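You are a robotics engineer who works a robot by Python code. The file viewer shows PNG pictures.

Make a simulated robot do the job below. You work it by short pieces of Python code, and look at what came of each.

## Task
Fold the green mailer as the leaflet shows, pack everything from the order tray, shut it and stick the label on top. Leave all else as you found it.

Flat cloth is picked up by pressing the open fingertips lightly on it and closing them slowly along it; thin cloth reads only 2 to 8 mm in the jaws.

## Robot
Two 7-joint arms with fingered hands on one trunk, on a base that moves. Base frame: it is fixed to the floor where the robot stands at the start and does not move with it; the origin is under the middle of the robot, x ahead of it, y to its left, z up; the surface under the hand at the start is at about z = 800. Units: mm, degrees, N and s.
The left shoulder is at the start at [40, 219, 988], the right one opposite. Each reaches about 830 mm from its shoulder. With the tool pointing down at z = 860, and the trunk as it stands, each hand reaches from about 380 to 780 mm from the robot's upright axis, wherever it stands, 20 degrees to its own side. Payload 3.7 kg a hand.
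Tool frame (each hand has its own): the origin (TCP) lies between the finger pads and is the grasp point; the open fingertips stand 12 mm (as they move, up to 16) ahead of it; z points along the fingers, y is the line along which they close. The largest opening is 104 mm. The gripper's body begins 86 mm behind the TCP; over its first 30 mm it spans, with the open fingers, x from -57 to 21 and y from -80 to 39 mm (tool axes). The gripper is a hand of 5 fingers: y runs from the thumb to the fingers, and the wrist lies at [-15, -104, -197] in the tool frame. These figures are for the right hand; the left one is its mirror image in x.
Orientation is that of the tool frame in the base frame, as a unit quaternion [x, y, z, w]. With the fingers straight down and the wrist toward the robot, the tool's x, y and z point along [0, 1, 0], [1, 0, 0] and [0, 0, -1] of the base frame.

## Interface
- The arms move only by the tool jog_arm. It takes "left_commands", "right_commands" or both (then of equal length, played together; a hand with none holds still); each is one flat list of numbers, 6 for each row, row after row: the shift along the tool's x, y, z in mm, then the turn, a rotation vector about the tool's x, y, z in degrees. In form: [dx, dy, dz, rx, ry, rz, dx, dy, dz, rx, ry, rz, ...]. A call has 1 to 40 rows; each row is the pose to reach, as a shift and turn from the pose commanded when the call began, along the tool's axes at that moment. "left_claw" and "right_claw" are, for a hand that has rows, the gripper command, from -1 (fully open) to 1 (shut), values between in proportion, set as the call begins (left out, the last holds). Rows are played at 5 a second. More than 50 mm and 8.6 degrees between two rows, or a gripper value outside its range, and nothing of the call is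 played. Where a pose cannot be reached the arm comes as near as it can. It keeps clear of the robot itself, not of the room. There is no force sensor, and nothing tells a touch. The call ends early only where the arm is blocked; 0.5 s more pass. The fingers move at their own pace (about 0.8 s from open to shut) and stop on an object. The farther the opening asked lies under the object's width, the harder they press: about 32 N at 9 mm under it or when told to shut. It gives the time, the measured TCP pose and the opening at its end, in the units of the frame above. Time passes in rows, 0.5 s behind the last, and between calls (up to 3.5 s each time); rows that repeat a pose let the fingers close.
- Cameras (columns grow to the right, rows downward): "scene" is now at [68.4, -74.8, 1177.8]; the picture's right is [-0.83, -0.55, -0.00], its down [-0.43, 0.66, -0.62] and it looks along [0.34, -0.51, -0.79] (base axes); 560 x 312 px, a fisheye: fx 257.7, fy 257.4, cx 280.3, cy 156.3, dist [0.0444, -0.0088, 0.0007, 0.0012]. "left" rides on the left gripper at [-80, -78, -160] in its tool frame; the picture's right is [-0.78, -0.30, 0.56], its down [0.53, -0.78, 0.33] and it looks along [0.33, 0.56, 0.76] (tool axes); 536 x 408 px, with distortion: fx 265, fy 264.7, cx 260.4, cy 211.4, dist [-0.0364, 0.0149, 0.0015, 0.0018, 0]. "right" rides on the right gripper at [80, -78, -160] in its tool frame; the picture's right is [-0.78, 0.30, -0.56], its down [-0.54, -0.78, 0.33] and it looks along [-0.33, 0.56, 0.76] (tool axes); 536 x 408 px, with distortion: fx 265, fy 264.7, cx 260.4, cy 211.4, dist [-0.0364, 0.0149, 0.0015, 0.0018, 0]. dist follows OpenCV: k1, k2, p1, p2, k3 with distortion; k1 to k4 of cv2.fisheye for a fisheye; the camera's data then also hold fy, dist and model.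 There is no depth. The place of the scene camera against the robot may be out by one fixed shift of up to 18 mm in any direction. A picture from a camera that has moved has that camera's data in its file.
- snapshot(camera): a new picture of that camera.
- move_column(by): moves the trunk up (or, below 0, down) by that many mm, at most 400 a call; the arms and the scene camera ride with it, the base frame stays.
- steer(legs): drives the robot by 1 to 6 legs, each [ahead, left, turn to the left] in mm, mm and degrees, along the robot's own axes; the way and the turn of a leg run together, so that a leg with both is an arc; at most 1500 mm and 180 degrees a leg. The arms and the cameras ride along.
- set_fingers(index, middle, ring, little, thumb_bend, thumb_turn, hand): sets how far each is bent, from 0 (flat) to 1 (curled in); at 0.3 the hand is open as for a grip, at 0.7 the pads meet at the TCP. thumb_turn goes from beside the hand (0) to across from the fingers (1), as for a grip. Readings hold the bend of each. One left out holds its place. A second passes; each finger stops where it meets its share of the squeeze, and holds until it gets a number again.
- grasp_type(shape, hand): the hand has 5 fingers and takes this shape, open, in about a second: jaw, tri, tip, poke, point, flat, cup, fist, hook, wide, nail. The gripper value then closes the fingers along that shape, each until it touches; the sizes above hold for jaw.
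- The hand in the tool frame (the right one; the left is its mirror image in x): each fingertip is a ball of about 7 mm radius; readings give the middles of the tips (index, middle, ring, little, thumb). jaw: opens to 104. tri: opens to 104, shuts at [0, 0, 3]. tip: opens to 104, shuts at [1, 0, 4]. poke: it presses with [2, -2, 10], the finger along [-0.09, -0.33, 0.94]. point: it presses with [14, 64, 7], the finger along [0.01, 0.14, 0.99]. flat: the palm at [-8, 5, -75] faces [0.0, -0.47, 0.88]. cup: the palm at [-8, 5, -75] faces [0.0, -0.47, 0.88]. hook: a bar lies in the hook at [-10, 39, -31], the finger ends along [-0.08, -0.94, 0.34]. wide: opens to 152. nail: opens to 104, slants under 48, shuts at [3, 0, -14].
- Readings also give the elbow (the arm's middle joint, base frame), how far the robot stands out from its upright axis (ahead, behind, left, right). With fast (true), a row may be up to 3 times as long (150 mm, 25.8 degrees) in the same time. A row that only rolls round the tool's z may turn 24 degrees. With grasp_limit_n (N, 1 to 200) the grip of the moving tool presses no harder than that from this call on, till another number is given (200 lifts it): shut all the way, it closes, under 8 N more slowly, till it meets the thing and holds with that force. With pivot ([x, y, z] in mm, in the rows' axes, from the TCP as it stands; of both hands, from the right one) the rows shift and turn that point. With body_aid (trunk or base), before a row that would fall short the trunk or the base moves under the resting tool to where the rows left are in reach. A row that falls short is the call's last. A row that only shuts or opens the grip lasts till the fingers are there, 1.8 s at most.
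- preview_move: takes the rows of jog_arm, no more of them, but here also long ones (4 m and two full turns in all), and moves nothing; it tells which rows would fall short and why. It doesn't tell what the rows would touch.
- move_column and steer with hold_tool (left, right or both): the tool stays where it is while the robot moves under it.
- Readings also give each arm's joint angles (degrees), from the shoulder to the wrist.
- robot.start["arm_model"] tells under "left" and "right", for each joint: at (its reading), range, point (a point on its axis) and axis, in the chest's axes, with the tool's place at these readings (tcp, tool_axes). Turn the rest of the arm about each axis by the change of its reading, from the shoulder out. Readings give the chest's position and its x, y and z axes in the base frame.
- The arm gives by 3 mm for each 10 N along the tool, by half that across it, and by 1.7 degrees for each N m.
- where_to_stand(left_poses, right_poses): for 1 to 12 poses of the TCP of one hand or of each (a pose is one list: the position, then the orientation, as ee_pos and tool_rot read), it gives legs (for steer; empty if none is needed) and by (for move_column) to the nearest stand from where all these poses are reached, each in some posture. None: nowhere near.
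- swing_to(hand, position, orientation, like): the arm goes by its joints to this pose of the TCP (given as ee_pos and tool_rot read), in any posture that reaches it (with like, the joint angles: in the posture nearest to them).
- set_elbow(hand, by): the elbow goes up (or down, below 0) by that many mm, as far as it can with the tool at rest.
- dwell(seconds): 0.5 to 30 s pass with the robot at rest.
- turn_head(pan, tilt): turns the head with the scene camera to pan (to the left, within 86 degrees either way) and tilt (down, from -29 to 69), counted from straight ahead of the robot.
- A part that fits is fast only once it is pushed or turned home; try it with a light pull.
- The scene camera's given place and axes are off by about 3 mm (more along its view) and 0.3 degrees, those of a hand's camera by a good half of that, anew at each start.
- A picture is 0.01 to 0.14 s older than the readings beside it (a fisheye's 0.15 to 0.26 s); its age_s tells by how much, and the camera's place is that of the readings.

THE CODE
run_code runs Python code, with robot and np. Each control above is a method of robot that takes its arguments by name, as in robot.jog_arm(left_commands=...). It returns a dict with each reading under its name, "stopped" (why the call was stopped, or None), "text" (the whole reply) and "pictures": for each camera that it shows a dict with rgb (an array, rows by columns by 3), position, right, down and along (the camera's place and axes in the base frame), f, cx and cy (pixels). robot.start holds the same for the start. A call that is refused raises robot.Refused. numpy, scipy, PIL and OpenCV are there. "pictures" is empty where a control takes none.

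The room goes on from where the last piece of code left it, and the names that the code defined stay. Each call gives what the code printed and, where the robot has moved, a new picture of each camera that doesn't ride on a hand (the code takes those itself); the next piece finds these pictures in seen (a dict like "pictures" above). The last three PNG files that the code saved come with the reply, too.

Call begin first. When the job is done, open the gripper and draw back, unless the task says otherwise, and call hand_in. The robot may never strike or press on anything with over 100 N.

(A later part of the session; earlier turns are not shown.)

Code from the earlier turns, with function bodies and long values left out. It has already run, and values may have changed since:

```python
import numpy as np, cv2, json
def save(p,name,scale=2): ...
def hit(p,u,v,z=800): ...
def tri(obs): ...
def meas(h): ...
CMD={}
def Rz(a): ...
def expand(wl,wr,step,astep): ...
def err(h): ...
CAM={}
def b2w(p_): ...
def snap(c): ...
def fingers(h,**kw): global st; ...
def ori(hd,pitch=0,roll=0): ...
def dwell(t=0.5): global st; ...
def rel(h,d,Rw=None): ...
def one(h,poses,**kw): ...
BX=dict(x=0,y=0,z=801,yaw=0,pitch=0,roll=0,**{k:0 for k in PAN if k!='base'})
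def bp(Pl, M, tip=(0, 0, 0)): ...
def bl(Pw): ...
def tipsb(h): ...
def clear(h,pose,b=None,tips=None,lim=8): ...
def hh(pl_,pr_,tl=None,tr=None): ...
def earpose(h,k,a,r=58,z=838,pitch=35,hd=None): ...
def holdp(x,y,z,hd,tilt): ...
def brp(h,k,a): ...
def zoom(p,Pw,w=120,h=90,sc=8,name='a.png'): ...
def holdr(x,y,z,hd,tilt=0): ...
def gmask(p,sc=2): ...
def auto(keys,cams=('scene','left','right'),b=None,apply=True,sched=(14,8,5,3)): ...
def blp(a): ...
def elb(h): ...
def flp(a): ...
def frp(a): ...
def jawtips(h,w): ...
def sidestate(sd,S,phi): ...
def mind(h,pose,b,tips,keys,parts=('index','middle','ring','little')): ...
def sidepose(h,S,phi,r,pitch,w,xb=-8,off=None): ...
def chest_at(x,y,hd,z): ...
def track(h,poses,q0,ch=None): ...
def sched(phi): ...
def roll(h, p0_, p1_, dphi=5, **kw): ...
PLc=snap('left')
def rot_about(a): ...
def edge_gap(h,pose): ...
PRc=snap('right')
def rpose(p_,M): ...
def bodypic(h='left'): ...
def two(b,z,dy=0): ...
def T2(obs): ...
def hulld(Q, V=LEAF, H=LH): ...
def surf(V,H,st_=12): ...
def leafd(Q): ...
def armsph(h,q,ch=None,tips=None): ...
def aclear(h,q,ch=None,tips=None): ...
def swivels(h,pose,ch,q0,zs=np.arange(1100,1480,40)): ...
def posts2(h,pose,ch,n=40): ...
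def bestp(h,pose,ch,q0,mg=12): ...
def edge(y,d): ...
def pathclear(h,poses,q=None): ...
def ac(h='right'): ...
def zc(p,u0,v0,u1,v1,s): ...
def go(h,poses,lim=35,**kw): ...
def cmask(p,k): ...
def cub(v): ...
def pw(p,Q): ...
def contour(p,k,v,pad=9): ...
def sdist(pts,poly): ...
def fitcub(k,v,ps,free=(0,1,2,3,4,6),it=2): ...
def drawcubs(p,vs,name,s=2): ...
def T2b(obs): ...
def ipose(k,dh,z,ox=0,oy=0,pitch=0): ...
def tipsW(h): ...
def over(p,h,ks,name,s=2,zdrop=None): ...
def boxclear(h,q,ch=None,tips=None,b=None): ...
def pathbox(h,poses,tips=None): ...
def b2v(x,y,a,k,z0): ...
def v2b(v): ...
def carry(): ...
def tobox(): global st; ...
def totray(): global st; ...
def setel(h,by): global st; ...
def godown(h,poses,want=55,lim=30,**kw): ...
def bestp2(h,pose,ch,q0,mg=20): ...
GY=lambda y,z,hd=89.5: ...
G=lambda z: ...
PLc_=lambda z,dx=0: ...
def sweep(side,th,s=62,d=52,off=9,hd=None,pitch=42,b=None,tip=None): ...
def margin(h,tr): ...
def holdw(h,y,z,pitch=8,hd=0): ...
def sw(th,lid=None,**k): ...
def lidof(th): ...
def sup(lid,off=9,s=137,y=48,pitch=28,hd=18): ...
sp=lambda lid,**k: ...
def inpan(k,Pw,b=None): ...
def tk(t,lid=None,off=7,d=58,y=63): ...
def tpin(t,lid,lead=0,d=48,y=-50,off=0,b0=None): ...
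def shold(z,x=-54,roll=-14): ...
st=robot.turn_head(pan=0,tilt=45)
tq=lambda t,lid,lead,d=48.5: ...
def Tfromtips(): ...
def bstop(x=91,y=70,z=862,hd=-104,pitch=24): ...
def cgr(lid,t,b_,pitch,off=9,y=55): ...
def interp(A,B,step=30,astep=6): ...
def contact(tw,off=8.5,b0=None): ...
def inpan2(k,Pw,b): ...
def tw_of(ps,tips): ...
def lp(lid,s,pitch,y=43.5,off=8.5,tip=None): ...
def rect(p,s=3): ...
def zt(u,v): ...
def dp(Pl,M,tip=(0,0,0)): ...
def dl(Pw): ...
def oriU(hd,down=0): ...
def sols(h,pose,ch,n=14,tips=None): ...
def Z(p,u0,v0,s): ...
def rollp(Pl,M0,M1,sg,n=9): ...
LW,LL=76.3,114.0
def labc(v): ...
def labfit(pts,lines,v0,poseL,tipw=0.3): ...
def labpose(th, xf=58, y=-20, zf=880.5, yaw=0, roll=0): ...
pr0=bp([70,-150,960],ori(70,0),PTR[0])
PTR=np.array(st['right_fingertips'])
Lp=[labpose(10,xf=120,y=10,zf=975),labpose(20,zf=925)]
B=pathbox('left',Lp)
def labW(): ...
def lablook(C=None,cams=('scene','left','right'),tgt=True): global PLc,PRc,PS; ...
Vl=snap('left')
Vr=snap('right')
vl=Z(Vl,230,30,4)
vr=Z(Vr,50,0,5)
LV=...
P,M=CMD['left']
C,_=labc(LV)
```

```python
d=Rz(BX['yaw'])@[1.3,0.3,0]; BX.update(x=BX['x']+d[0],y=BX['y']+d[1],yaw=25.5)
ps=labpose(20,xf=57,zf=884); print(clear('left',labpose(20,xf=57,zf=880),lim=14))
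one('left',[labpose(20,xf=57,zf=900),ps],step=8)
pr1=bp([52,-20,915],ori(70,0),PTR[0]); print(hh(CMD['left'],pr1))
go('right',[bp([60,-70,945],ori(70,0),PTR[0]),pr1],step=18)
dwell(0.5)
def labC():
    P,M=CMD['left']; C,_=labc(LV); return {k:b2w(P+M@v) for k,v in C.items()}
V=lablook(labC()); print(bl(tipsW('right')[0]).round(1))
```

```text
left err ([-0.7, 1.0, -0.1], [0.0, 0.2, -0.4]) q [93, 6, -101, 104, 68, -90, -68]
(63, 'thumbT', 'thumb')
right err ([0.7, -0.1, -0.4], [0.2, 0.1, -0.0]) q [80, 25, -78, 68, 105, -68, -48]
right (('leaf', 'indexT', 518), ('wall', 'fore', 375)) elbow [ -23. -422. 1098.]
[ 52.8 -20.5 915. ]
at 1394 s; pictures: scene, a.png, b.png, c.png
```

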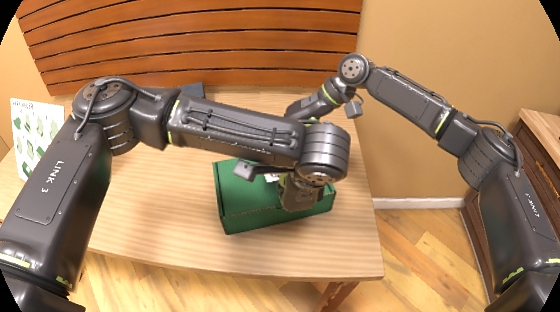

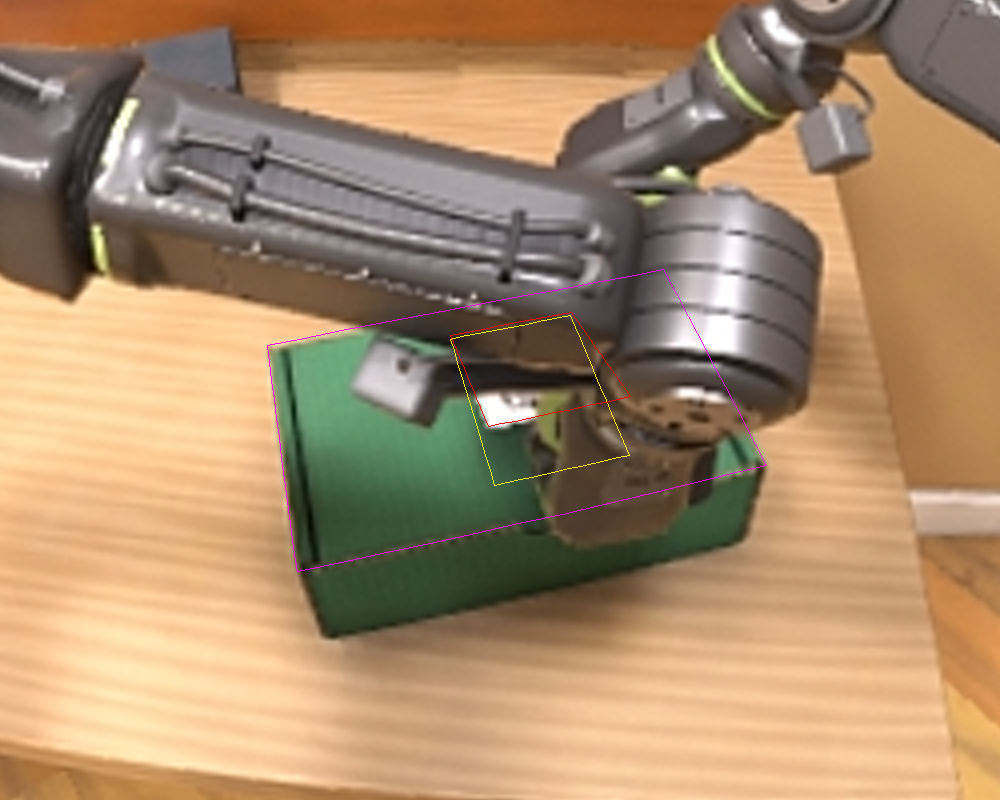

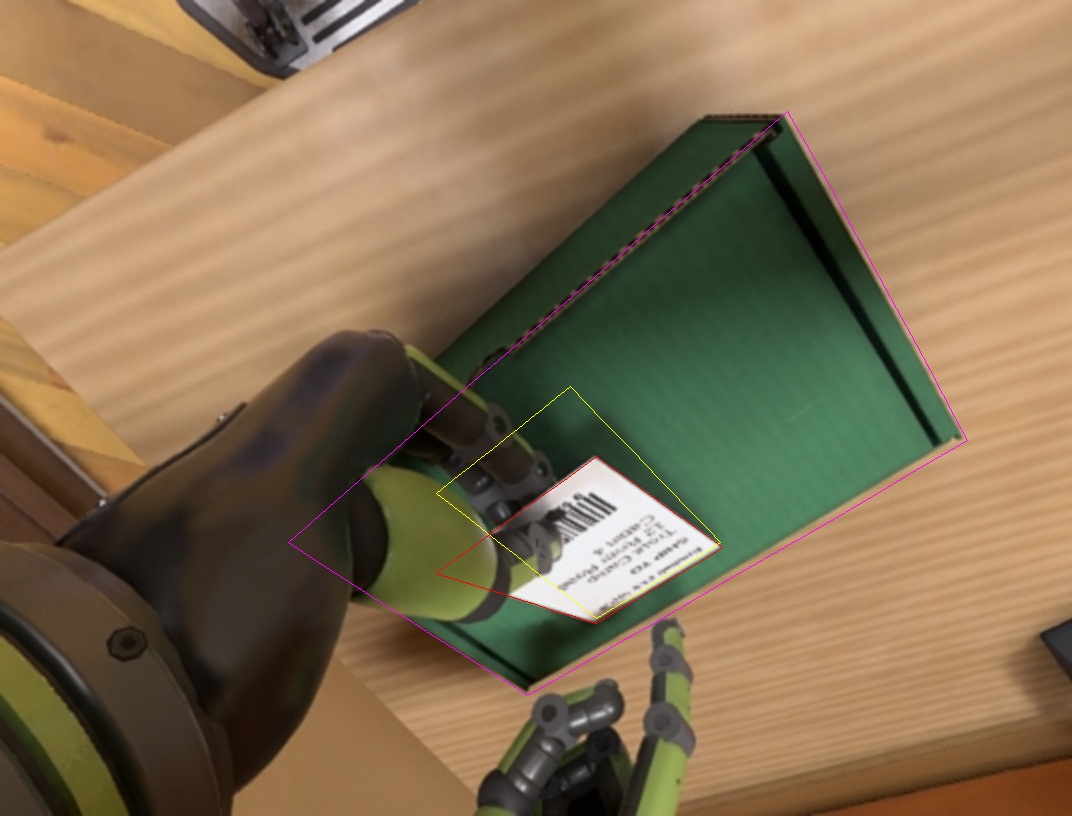

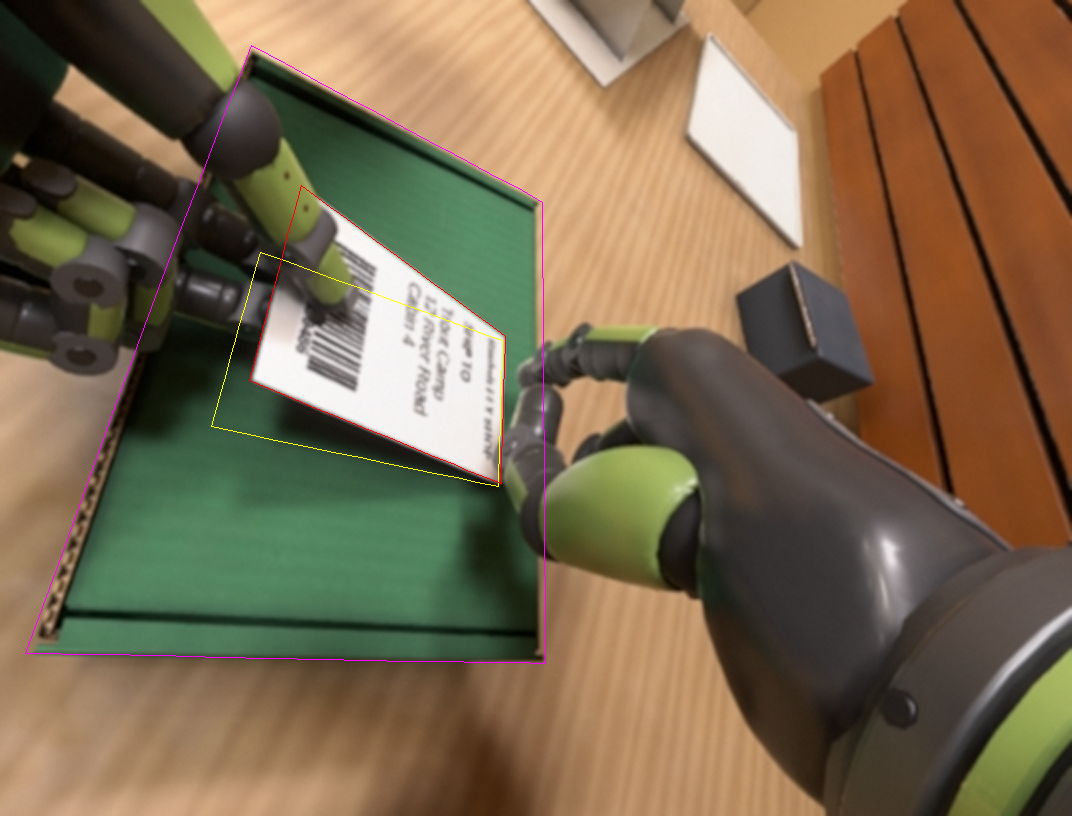

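```python
one('left',[labpose(20,xf=57,zf=879.5)],step=2)
one('right',[bp([52.5,-20,896],ori(70,0),PTR[0])],step=6)
dwell(0.5)
Wl=snap('left'); Wr=snap('right'); 
save(zc(Wl,230,190,400,380,5),'a.png',1); save(zc(Wr,90,70,320,300,4),'b.png',1)
print(bl(tipsW('right')[0]).round(1))
```

```text
left err ([-0.3, 0.3, -1.4], [-0.0, 0.1, -0.5]) q [93, 6, -101, 104, 68, -90, -68]
right err ([1.0, -0.8, 0.4], [0.2, 0.1, -0.0]) q [78, 25, -78, 68, 104, -66, -49]
[ 53.5 -20.8 896.8]
at 1396 s; pictures: scene, a.png, b.png
```

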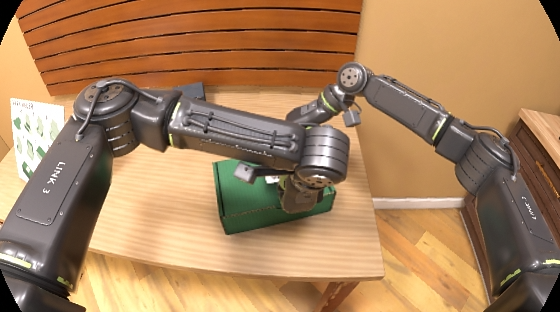

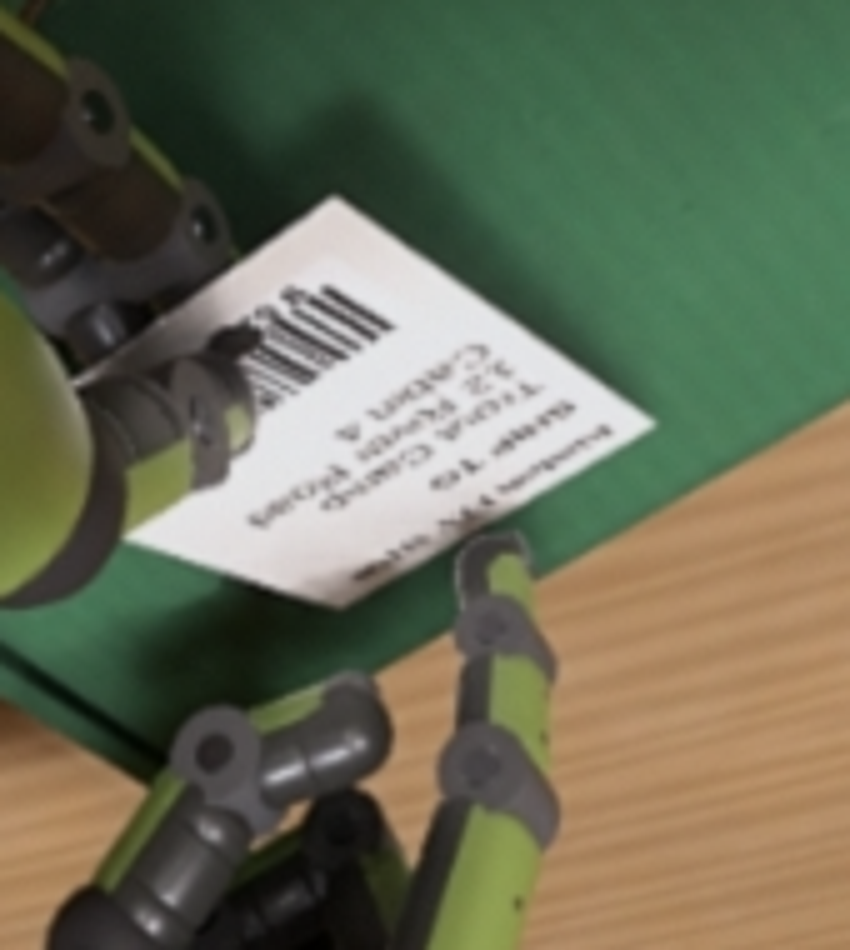

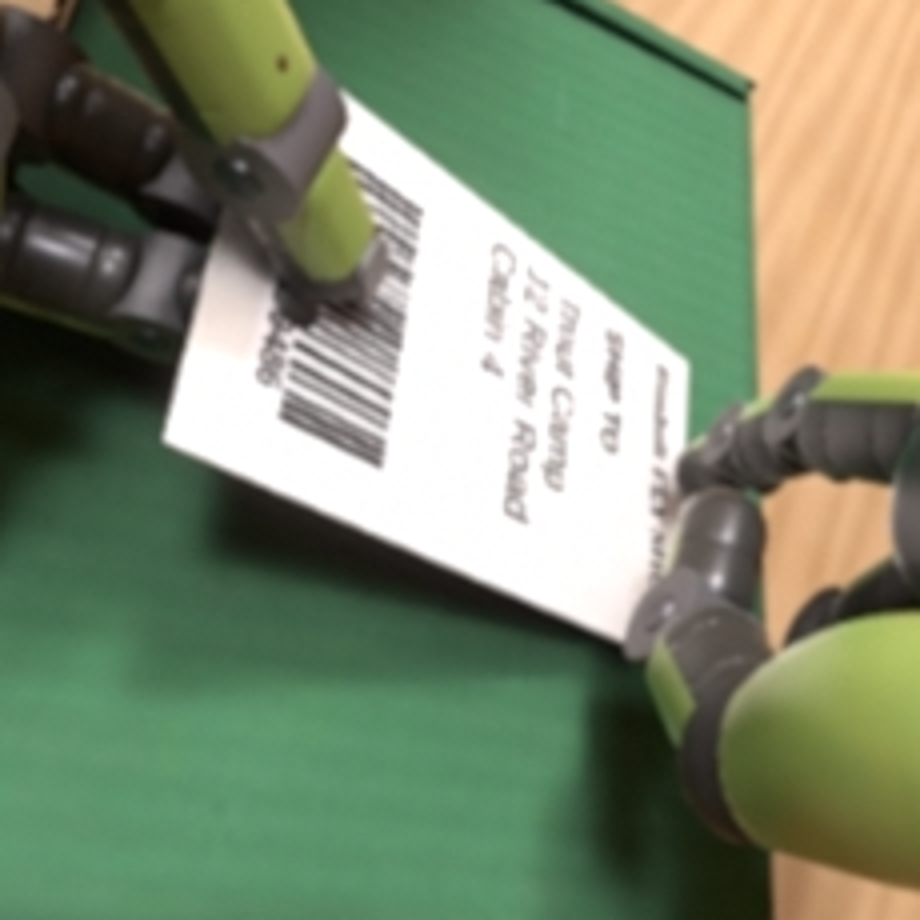

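```python
one('right',[bp([51.5,-19.5,891],ori(70,0),PTR[0])],step=2.5); print(bl(tipsW('right')[0]).round(1))
one('right',[bp([51.5,-19.5,888],ori(70,0),PTR[0])],step=1.5); print(bl(tipsW('right')[0]).round(1),st['right_fingertips'][0])
Wl=snap('left'); Wr=snap('right'); 
save(zc(Wl,230,190,400,380,5),'a.png',1); save(zc(Wr,90,70,320,300,4),'b.png',1)
print({k:v for k,v in st.items() if 'bend' in k or 'finger' in k})
```

```text
right err ([-0.3, -0.6, 0.8], [0.3, 0.2, -0.0]) q [78, 25, -78, 68, 104, -66, -49]
[ 51.3 -20.1 892.1]
right err ([-0.5, 0.3, 0.9], [0.2, 0.1, -0.0]) q [77, 25, -78, 68, 104, -66, -49]
[ 51.  -19.2 889.2] [12.8, 62.8, 0.2]
{'left_bend': [0.71, 0.71, 1.0, 1.0, 0.7, 1.0], 'left_fingertips': [[-7.0, 4.1, 4.3], [9.1, 3.4, 4.5], [25.8, -4.8, -66.7], [37.0, -6.7, -70.5], [0.0, -6.6, 3.0]], 'right_bend': [0.29, 1.0, 1.0, 1.0, 0.99, 0.87], 'right_fingertips': [[12.8, 62.8, 0.2], [-9.5, -6.5, -57.1], [-25.6, -8.8, -63.5], [-37.1, -9.9, -66.5], [18.0, 30.9, -26.6]]}
at 1398 s; pictures: scene, a.png, b.png
```

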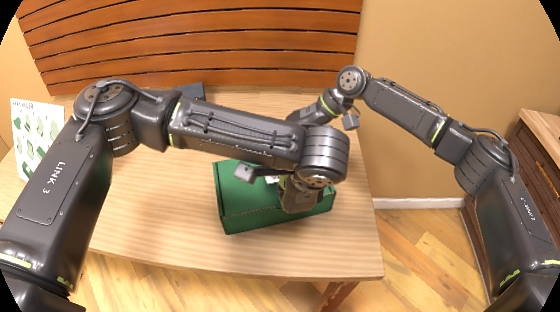

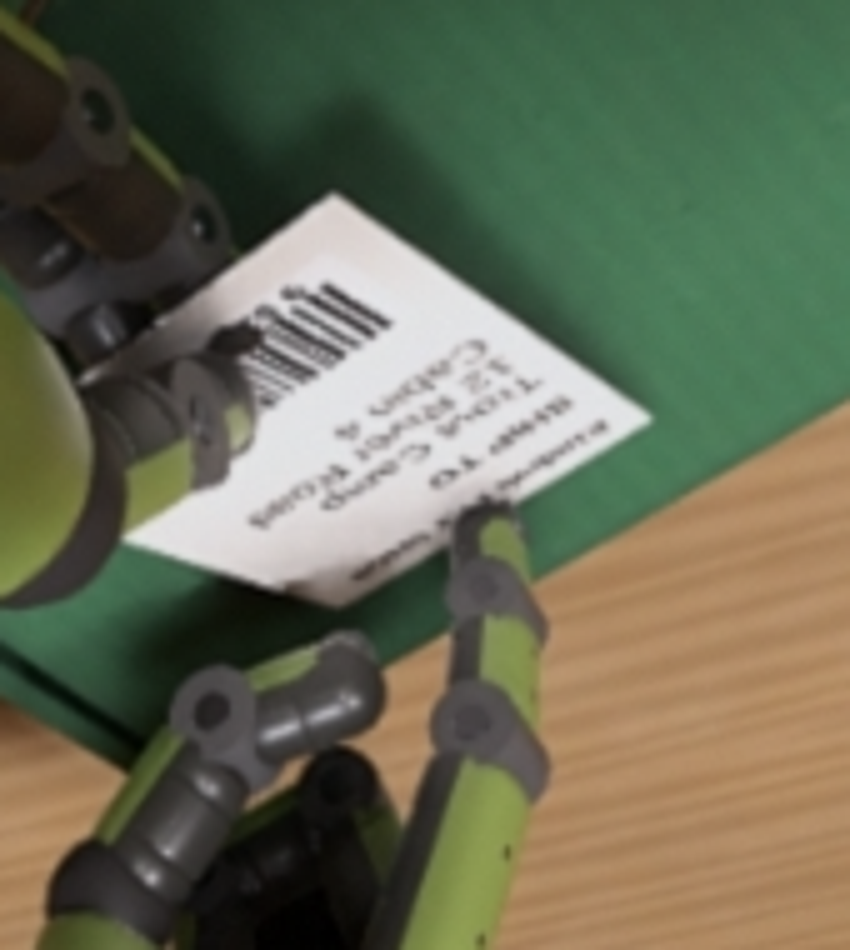

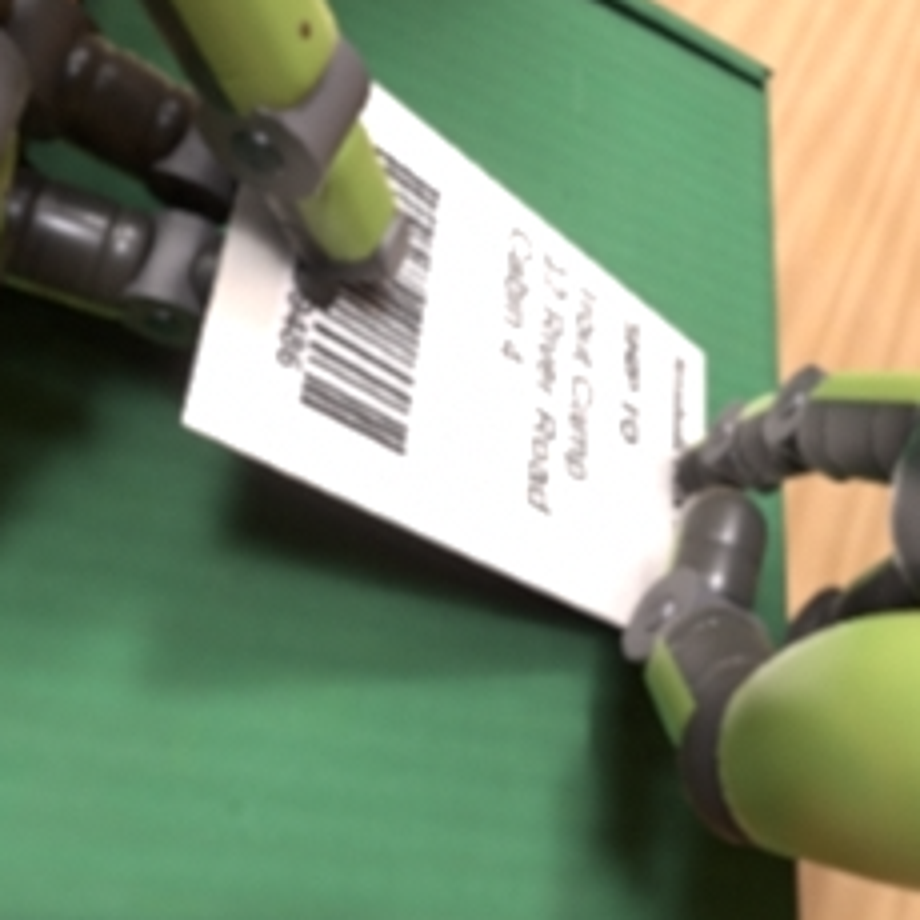

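```python
fingers('left',thumb_bend=0.5); print(st['left_fingertips'],st['left_bend'])
Wl=snap('left'); Wr=snap('right'); 
save(zc(Wl,230,190,400,380,5),'a.png',1); save(zc(Wr,90,70,320,300,4),'b.png',1)
print([bl(t).round(1).tolist() for t in tipsW('left')])
```

```text
[[-7.0, 4.1, 4.3], [9.1, 3.4, 4.5], [25.8, -4.8, -66.7], [36.0, -6.1, -70.2], [2.6, -33.8, 3.4]] [0.7, 0.71, 1.0, 1.0, 0.58, 1.0]
[[-39.9, -11.3, 909.0], [-40.3, -27.4, 908.8], [-100.2, -42.8, 948.6], [-103.3, -52.9, 950.9], [-23.5, -23.4, 942.4]]
at 1399 s; pictures: scene, a.png, b.png
```

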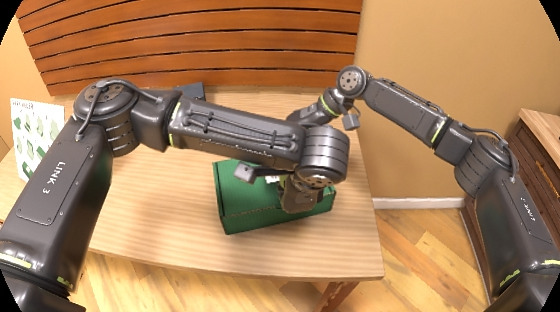

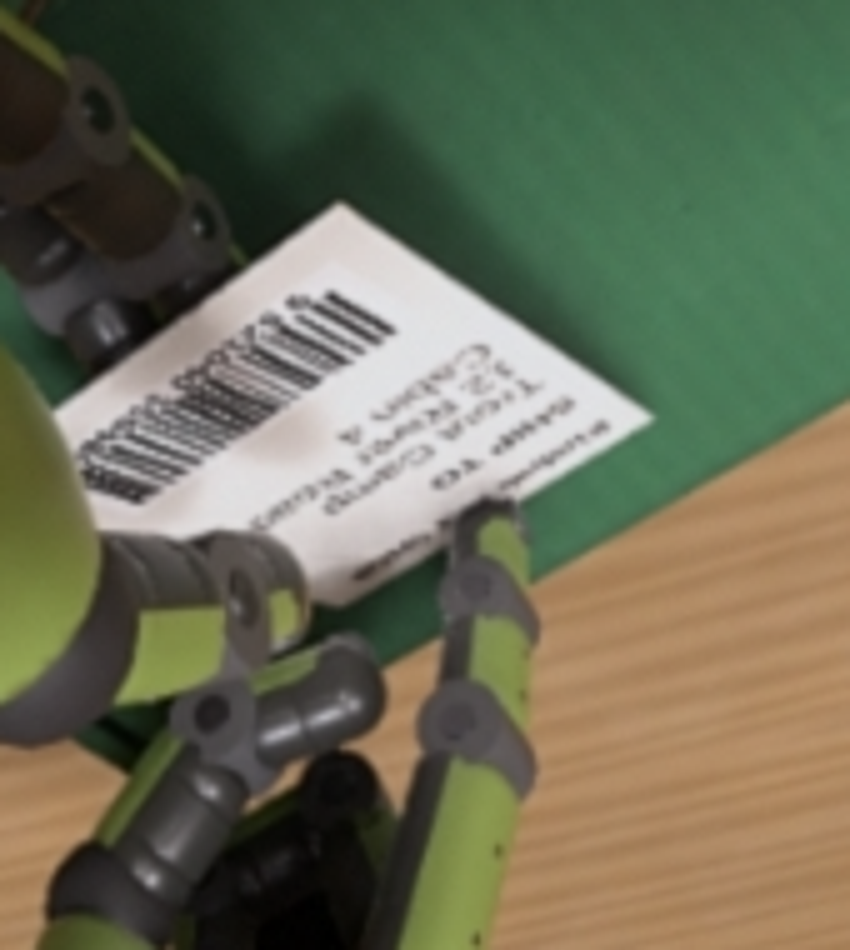

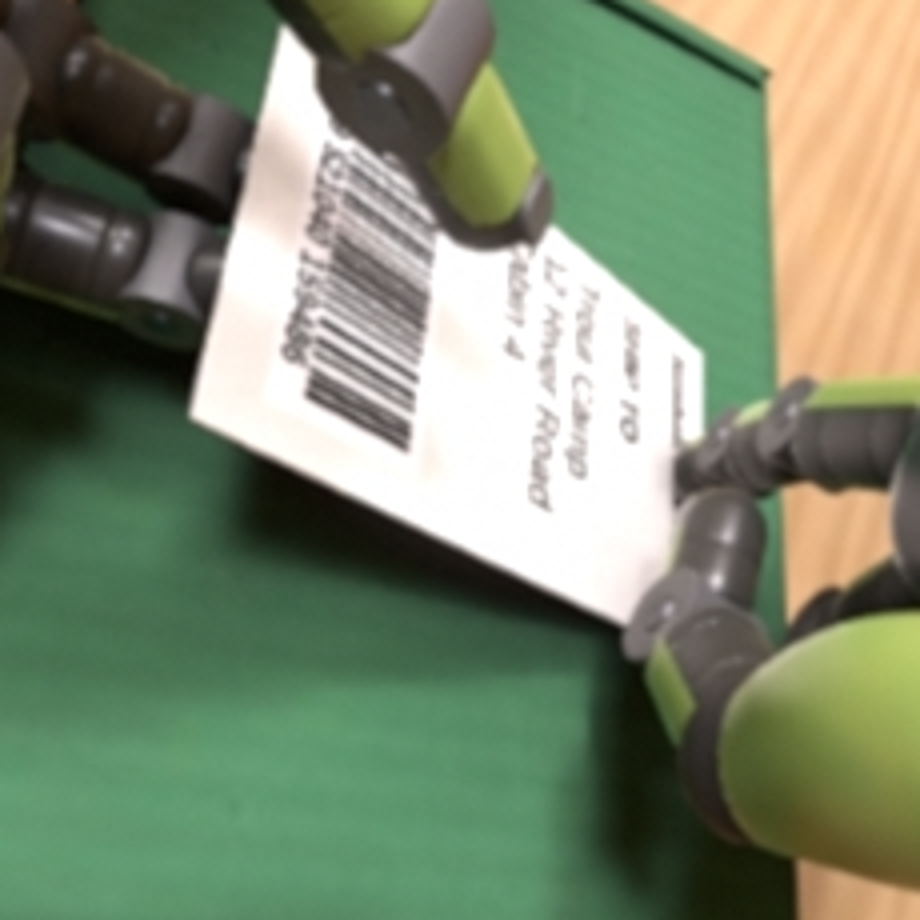

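```python
def relb(h,d): return rel(h,Rz(BX['yaw'])@np.array(d,float))
P_=[relb('left',d) for d in [(-5,0,-3),(-10,0,-6),(-16,0,-8),(-22,0,-9),(-34,0,-8)]]
for ps in P_: print(clear('left',ps,lim=14))
```

```text
F/middle:10 lid/middle:11 T/middle:11
F/middle:7 lid/middle:9 T/middle:9
F/middle:6 lid/middle:7 T/middle:7
F/middle:5 T/middle:7 lid/middle:7
F/middle:9 T/middle:12 lid/middle:12
at 1399 s; pictures: none, as the robot has not moved
```

```python
one('left',P_,step=3)
dwell(0.5)
Wl=snap('left'); Wr=snap('right'); 
save(zc(Wl,200,130,400,380,4),'a.png',1); save(zc(Wr,60,70,320,300,4),'b.png',1)
```

```text
left err ([-1.5, 1.2, -0.6], [-0.0, 0.1, -0.5]) q [92, 3, -102, 108, 67, -92, -62]
at 1403 s; pictures: scene, a.png, b.png
```

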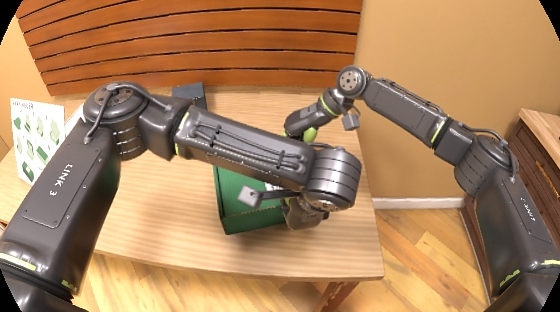

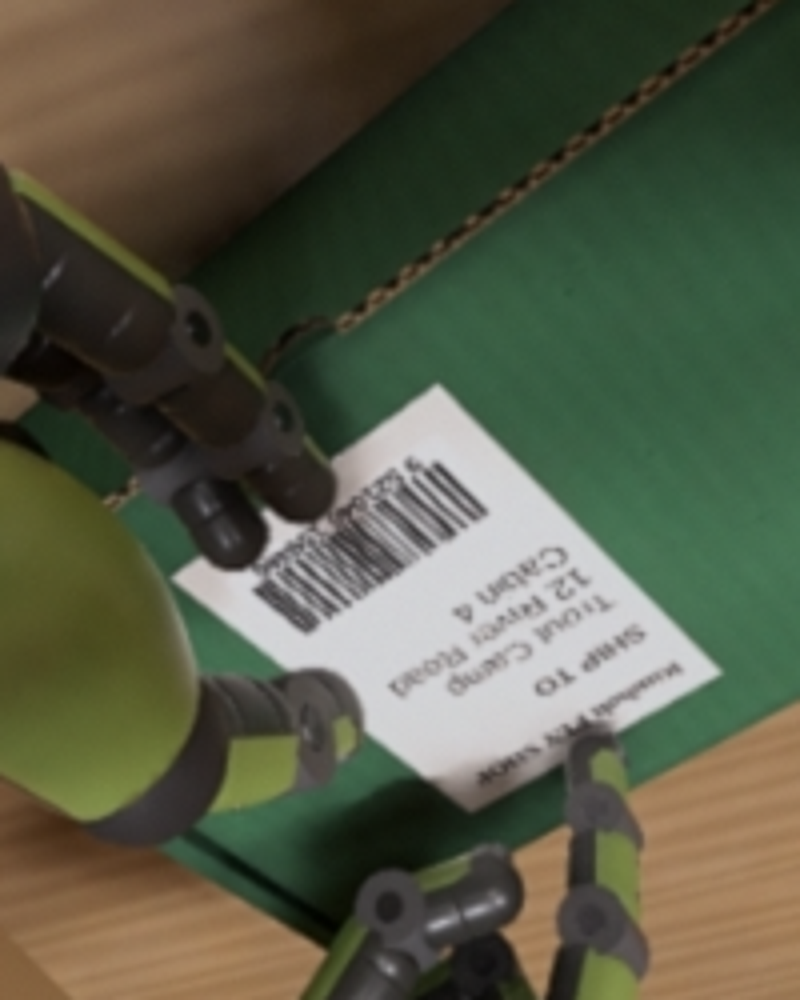

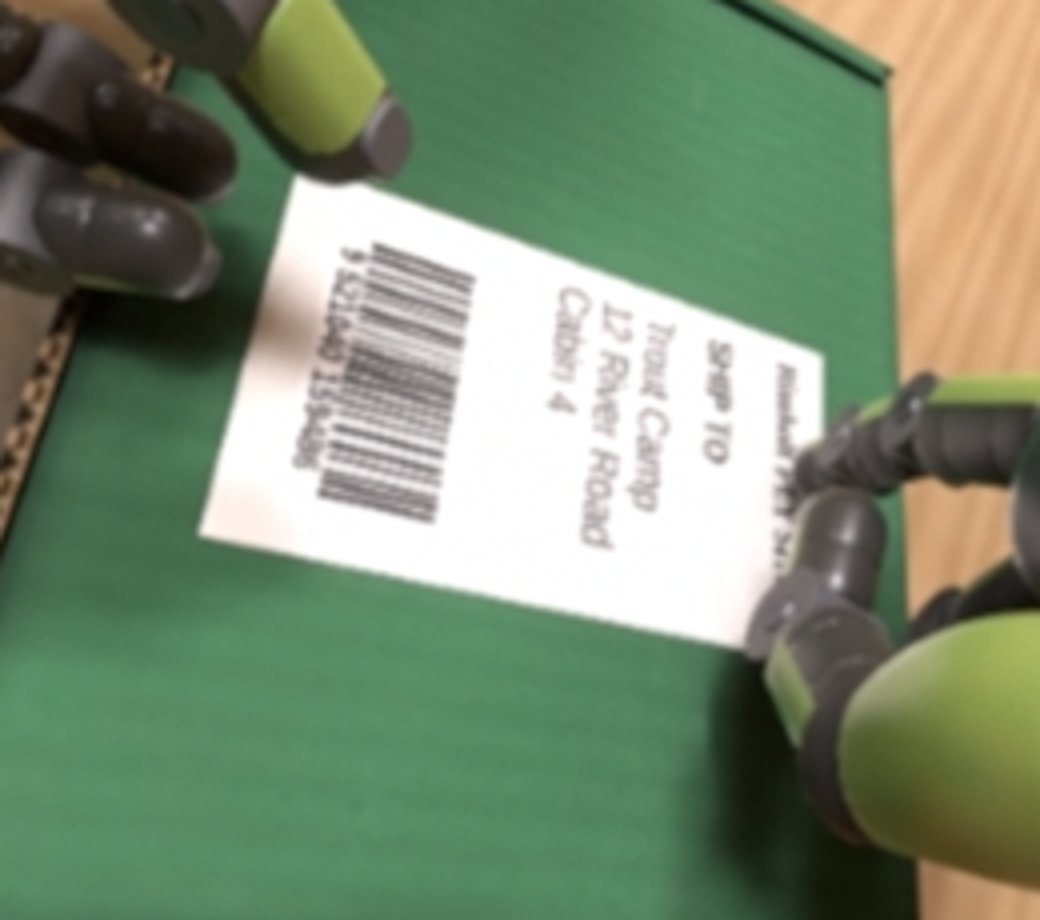

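```python
wl=Z(Wl,200,130,4); wr=Z(Wr,60,70,4)
for k,o in {'FL':wl(439,381),'FR':wl(170,579),'BL':wl(723,673),'BR':wl(472,814),'rFR':wr(197,535),'rBL':wr(824,355)}.items(): print(k,bl(b2w(hit(*o,879.5))).round(1))
for k,o in {'FR':[wl(170,579),wr(197,535)],'BL':[wl(723,673),wr(824,355)]}.items():
    X,e=tri(o); print(k,bl(b2w(X)).round(1),np.round(e,1))
P_=[relb('left',(-8,0,25)),relb('left',(-15,70,70))]
print(min(pathbox('left',P_)))
go('left',P_,step=15)
V=lablook()
```

```text
FL [-60.2  17.  879.5]
FR [-59.2 -58.  879.5]
BL [ 56.2  16.5 879.5]
BR [ 56.9 -59.4 879.5]
rFR [-57.7 -60.6 879.5]
rBL [ 57.8  18.7 879.5]
FR [-57.7 -59.6 877.1] [0. 0.]
BL [ 56.1  16.9 880.6] [0.9 0.9]
(((35, 'F', 'middle'), 212), 0.0, [94, 2, -99, 108, 70, -95, -62])
left err ([0.9, 0.5, -1.1], [-0.2, -0.0, -0.0]) q [99, 15, -95, 124, 76, -98, -60]
left (('leaf', 'upper', 302), ('wall', 'thumbT', 586)) elbow [-116.  188. 1196.]
at 1405 s; pictures: scene, a.png, b.png, c.png
```

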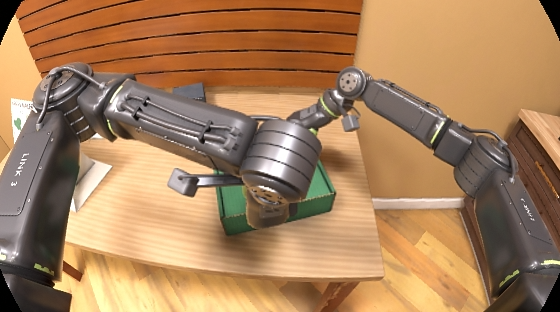

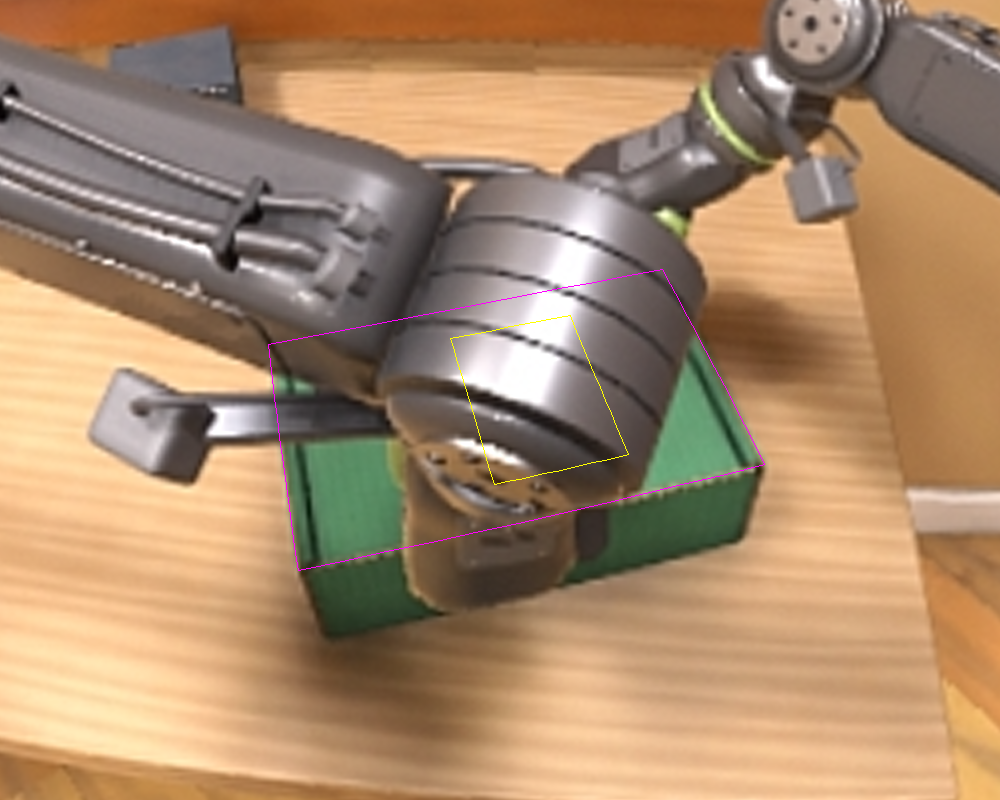

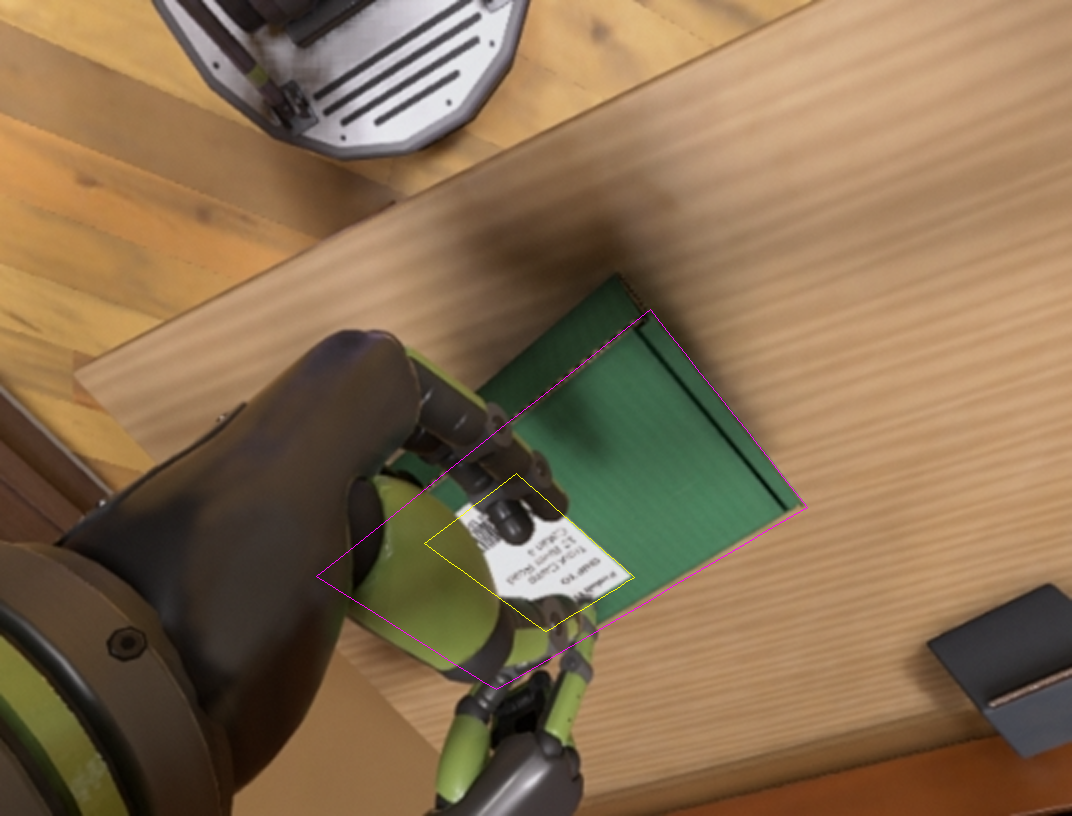

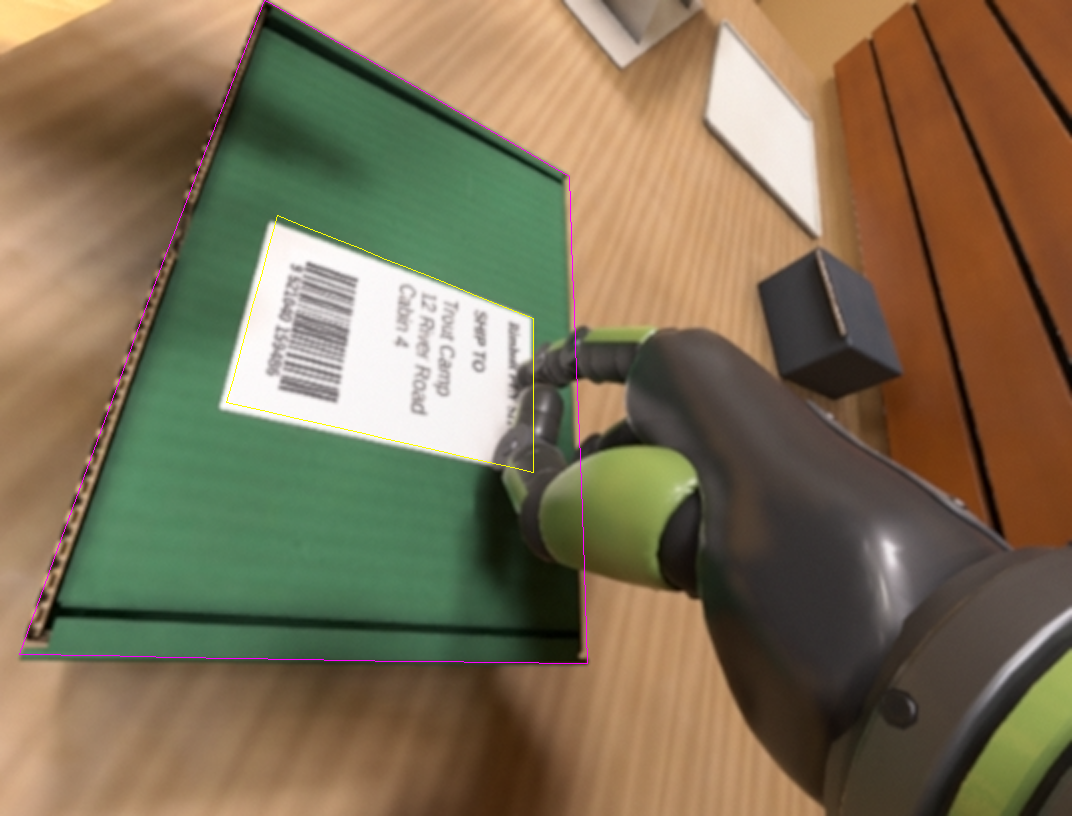

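```python
P_=[relb('left',(20,110,20))]; print(min(pathbox('left',P_))); go('left',P_)
def zl(x): return 886.0+x*0.024
def press(x,y,over=4,hold=0.6):
    M=ori(70,0)
    one('right',[bp([x,y,zl(x)+10],M,PTR[0])],step=12,quiet=True)
    one('right',[bp([x,y,zl(x)+2],M,PTR[0])],step=4,quiet=True)
    one('right',[bp([x,y,zl(x)-over],M,PTR[0])],step=2,quiet=True); dwell(hold)
    print((x,y),'tip',bl(tipsW('right')[0]).round(1),'err',err('right'),st['right_fingertips'][0],st['right_bend'][0])
    p=snap('right')
    one('right',[bp([x,y,zl(x)+10],M,PTR[0])],step=5,quiet=True)
    return p
one('right',[bp([51.5,-19.5,898],ori(70,0),PTR[0])],step=4)
print(hh(CMD['left'],bp([-45,8,880],ori(70,0),PTR[0])), clear('right',bp([-45,-50,880],ori(70,0),PTR[0])))
p=press(-1,-21,4,1.0); save(p,'a.png',2); save(snap('left'),'b.png',2)
```

```text
(((83, 'F', 'middle'), 253), 0.0, [100, 19, -95, 128, 76, -98, -61])
left err ([0.6, 2.4, -1.4], [-0.3, 0.2, -0.2]) q [102, 39, -94, 139, 77, -97, -69]
left (('leaf', 'upper', 267), ('wall', 'thumbT', 602)) elbow [-191.  297. 1201.]
right err ([0.0, 0.9, -1.4], [0.2, 0.2, -0.0]) q [78, 24, -78, 68, 104, -66, -49]
(153, 'little', 'index') lid/indexT:-5 lid/index:5
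(-1, -21) tip [ -2.3 -19.4 885.9] err ([0.0, 0.6, 2.5], [0.4, 0.1, -0.0]) [14.4, 63.3, -0.8] 0.29
at 1413 s; pictures: scene, a.png, b.png
```

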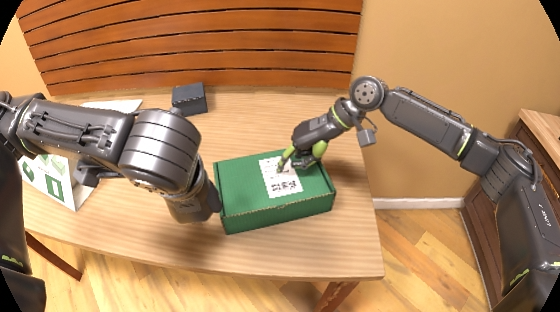

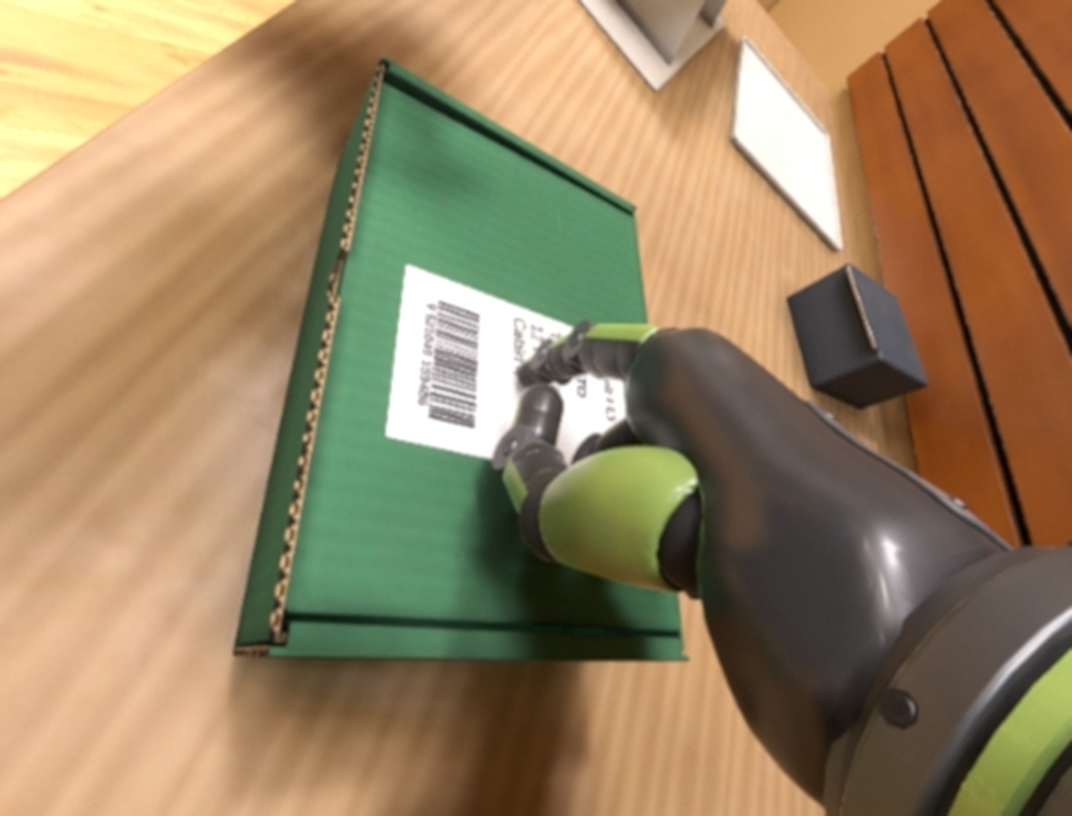

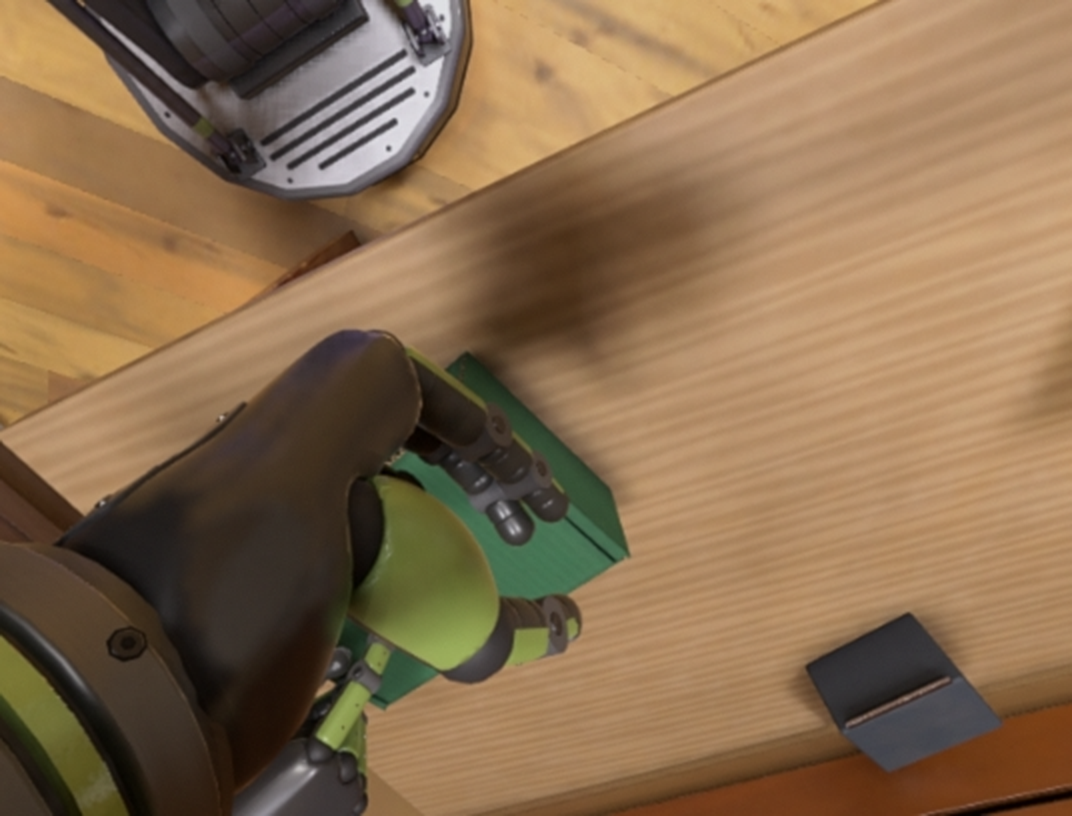

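```python
for x,y in [(44,5),(44,-47),(0,-47),(-45,-47),(-45,5),(0,5),(28,-21),(-30,-21)]: p=press(x,y,4.5,0.5)
p=press(-1,-21,5.5,2.0)
one('right',[bp([10,-60,990],ori(70,0),PTR[0])],step=15)
V=lablook()
```

```text
(44, 5) tip [ 43.    6.9 886.3] err ([-0.2, 1.5, 3.3], [0.5, 0.1, -0.0]) [13.5, 63.0, 0.3] 0.29
(44, -47) tip [ 43.  -46.1 886.6] err ([0.2, 0.0, 3.2], [0.3, 0.2, 0.1]) [14.1, 63.2, -0.3] 0.29
(0, -47) tip [ -0.1 -46.2 884.3] err ([1.0, 0.3, 1.5], [0.3, 0.3, -0.0]) [14.0, 62.8, -0.8] 0.29
(-45, -47) tip [-47.4 -46.3 883. ] err ([-0.6, 0.3, 2.3], [0.3, 0.2, -0.0]) [14.6, 62.6, 0.2] 0.29
(-45, 5) tip [-46.3   5.3 882.9] err ([0.0, -0.1, 1.8], [0.3, 0.2, 0.1]) [14.1, 62.8, -0.2] 0.29
(0, 5) tip [ -0.8   6.3 885. ] err ([-0.2, 1.0, 2.3], [0.4, 0.1, -0.0]) [13.4, 62.9, -0.6] 0.28
(28, -21) tip [ 27.2 -18.9 885.2] err ([-0.0, 2.0, 2.2], [0.3, 0.2, 0.1]) [13.3, 62.8, -0.3] 0.29
(-30, -21) tip [-31.8 -20.9 884.3] err ([-0.8, -0.2, 2.6], [0.2, 0.2, 0.1]) [13.8, 62.9, -0.6] 0.29
(-1, -21) tip [ -1.7 -18.7 885.6] err ([0.7, 1.7, 2.8], [0.4, 0.0, 0.1]) [14.1, 62.9, -1.7] 0.29
right err ([-0.2, 0.9, 2.6], [-0.0, 0.4, 0.1]) q [86, 35, -75, 79, 109, -74, -43]
at 1460 s; pictures: scene, a.png, b.png, c.png
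```

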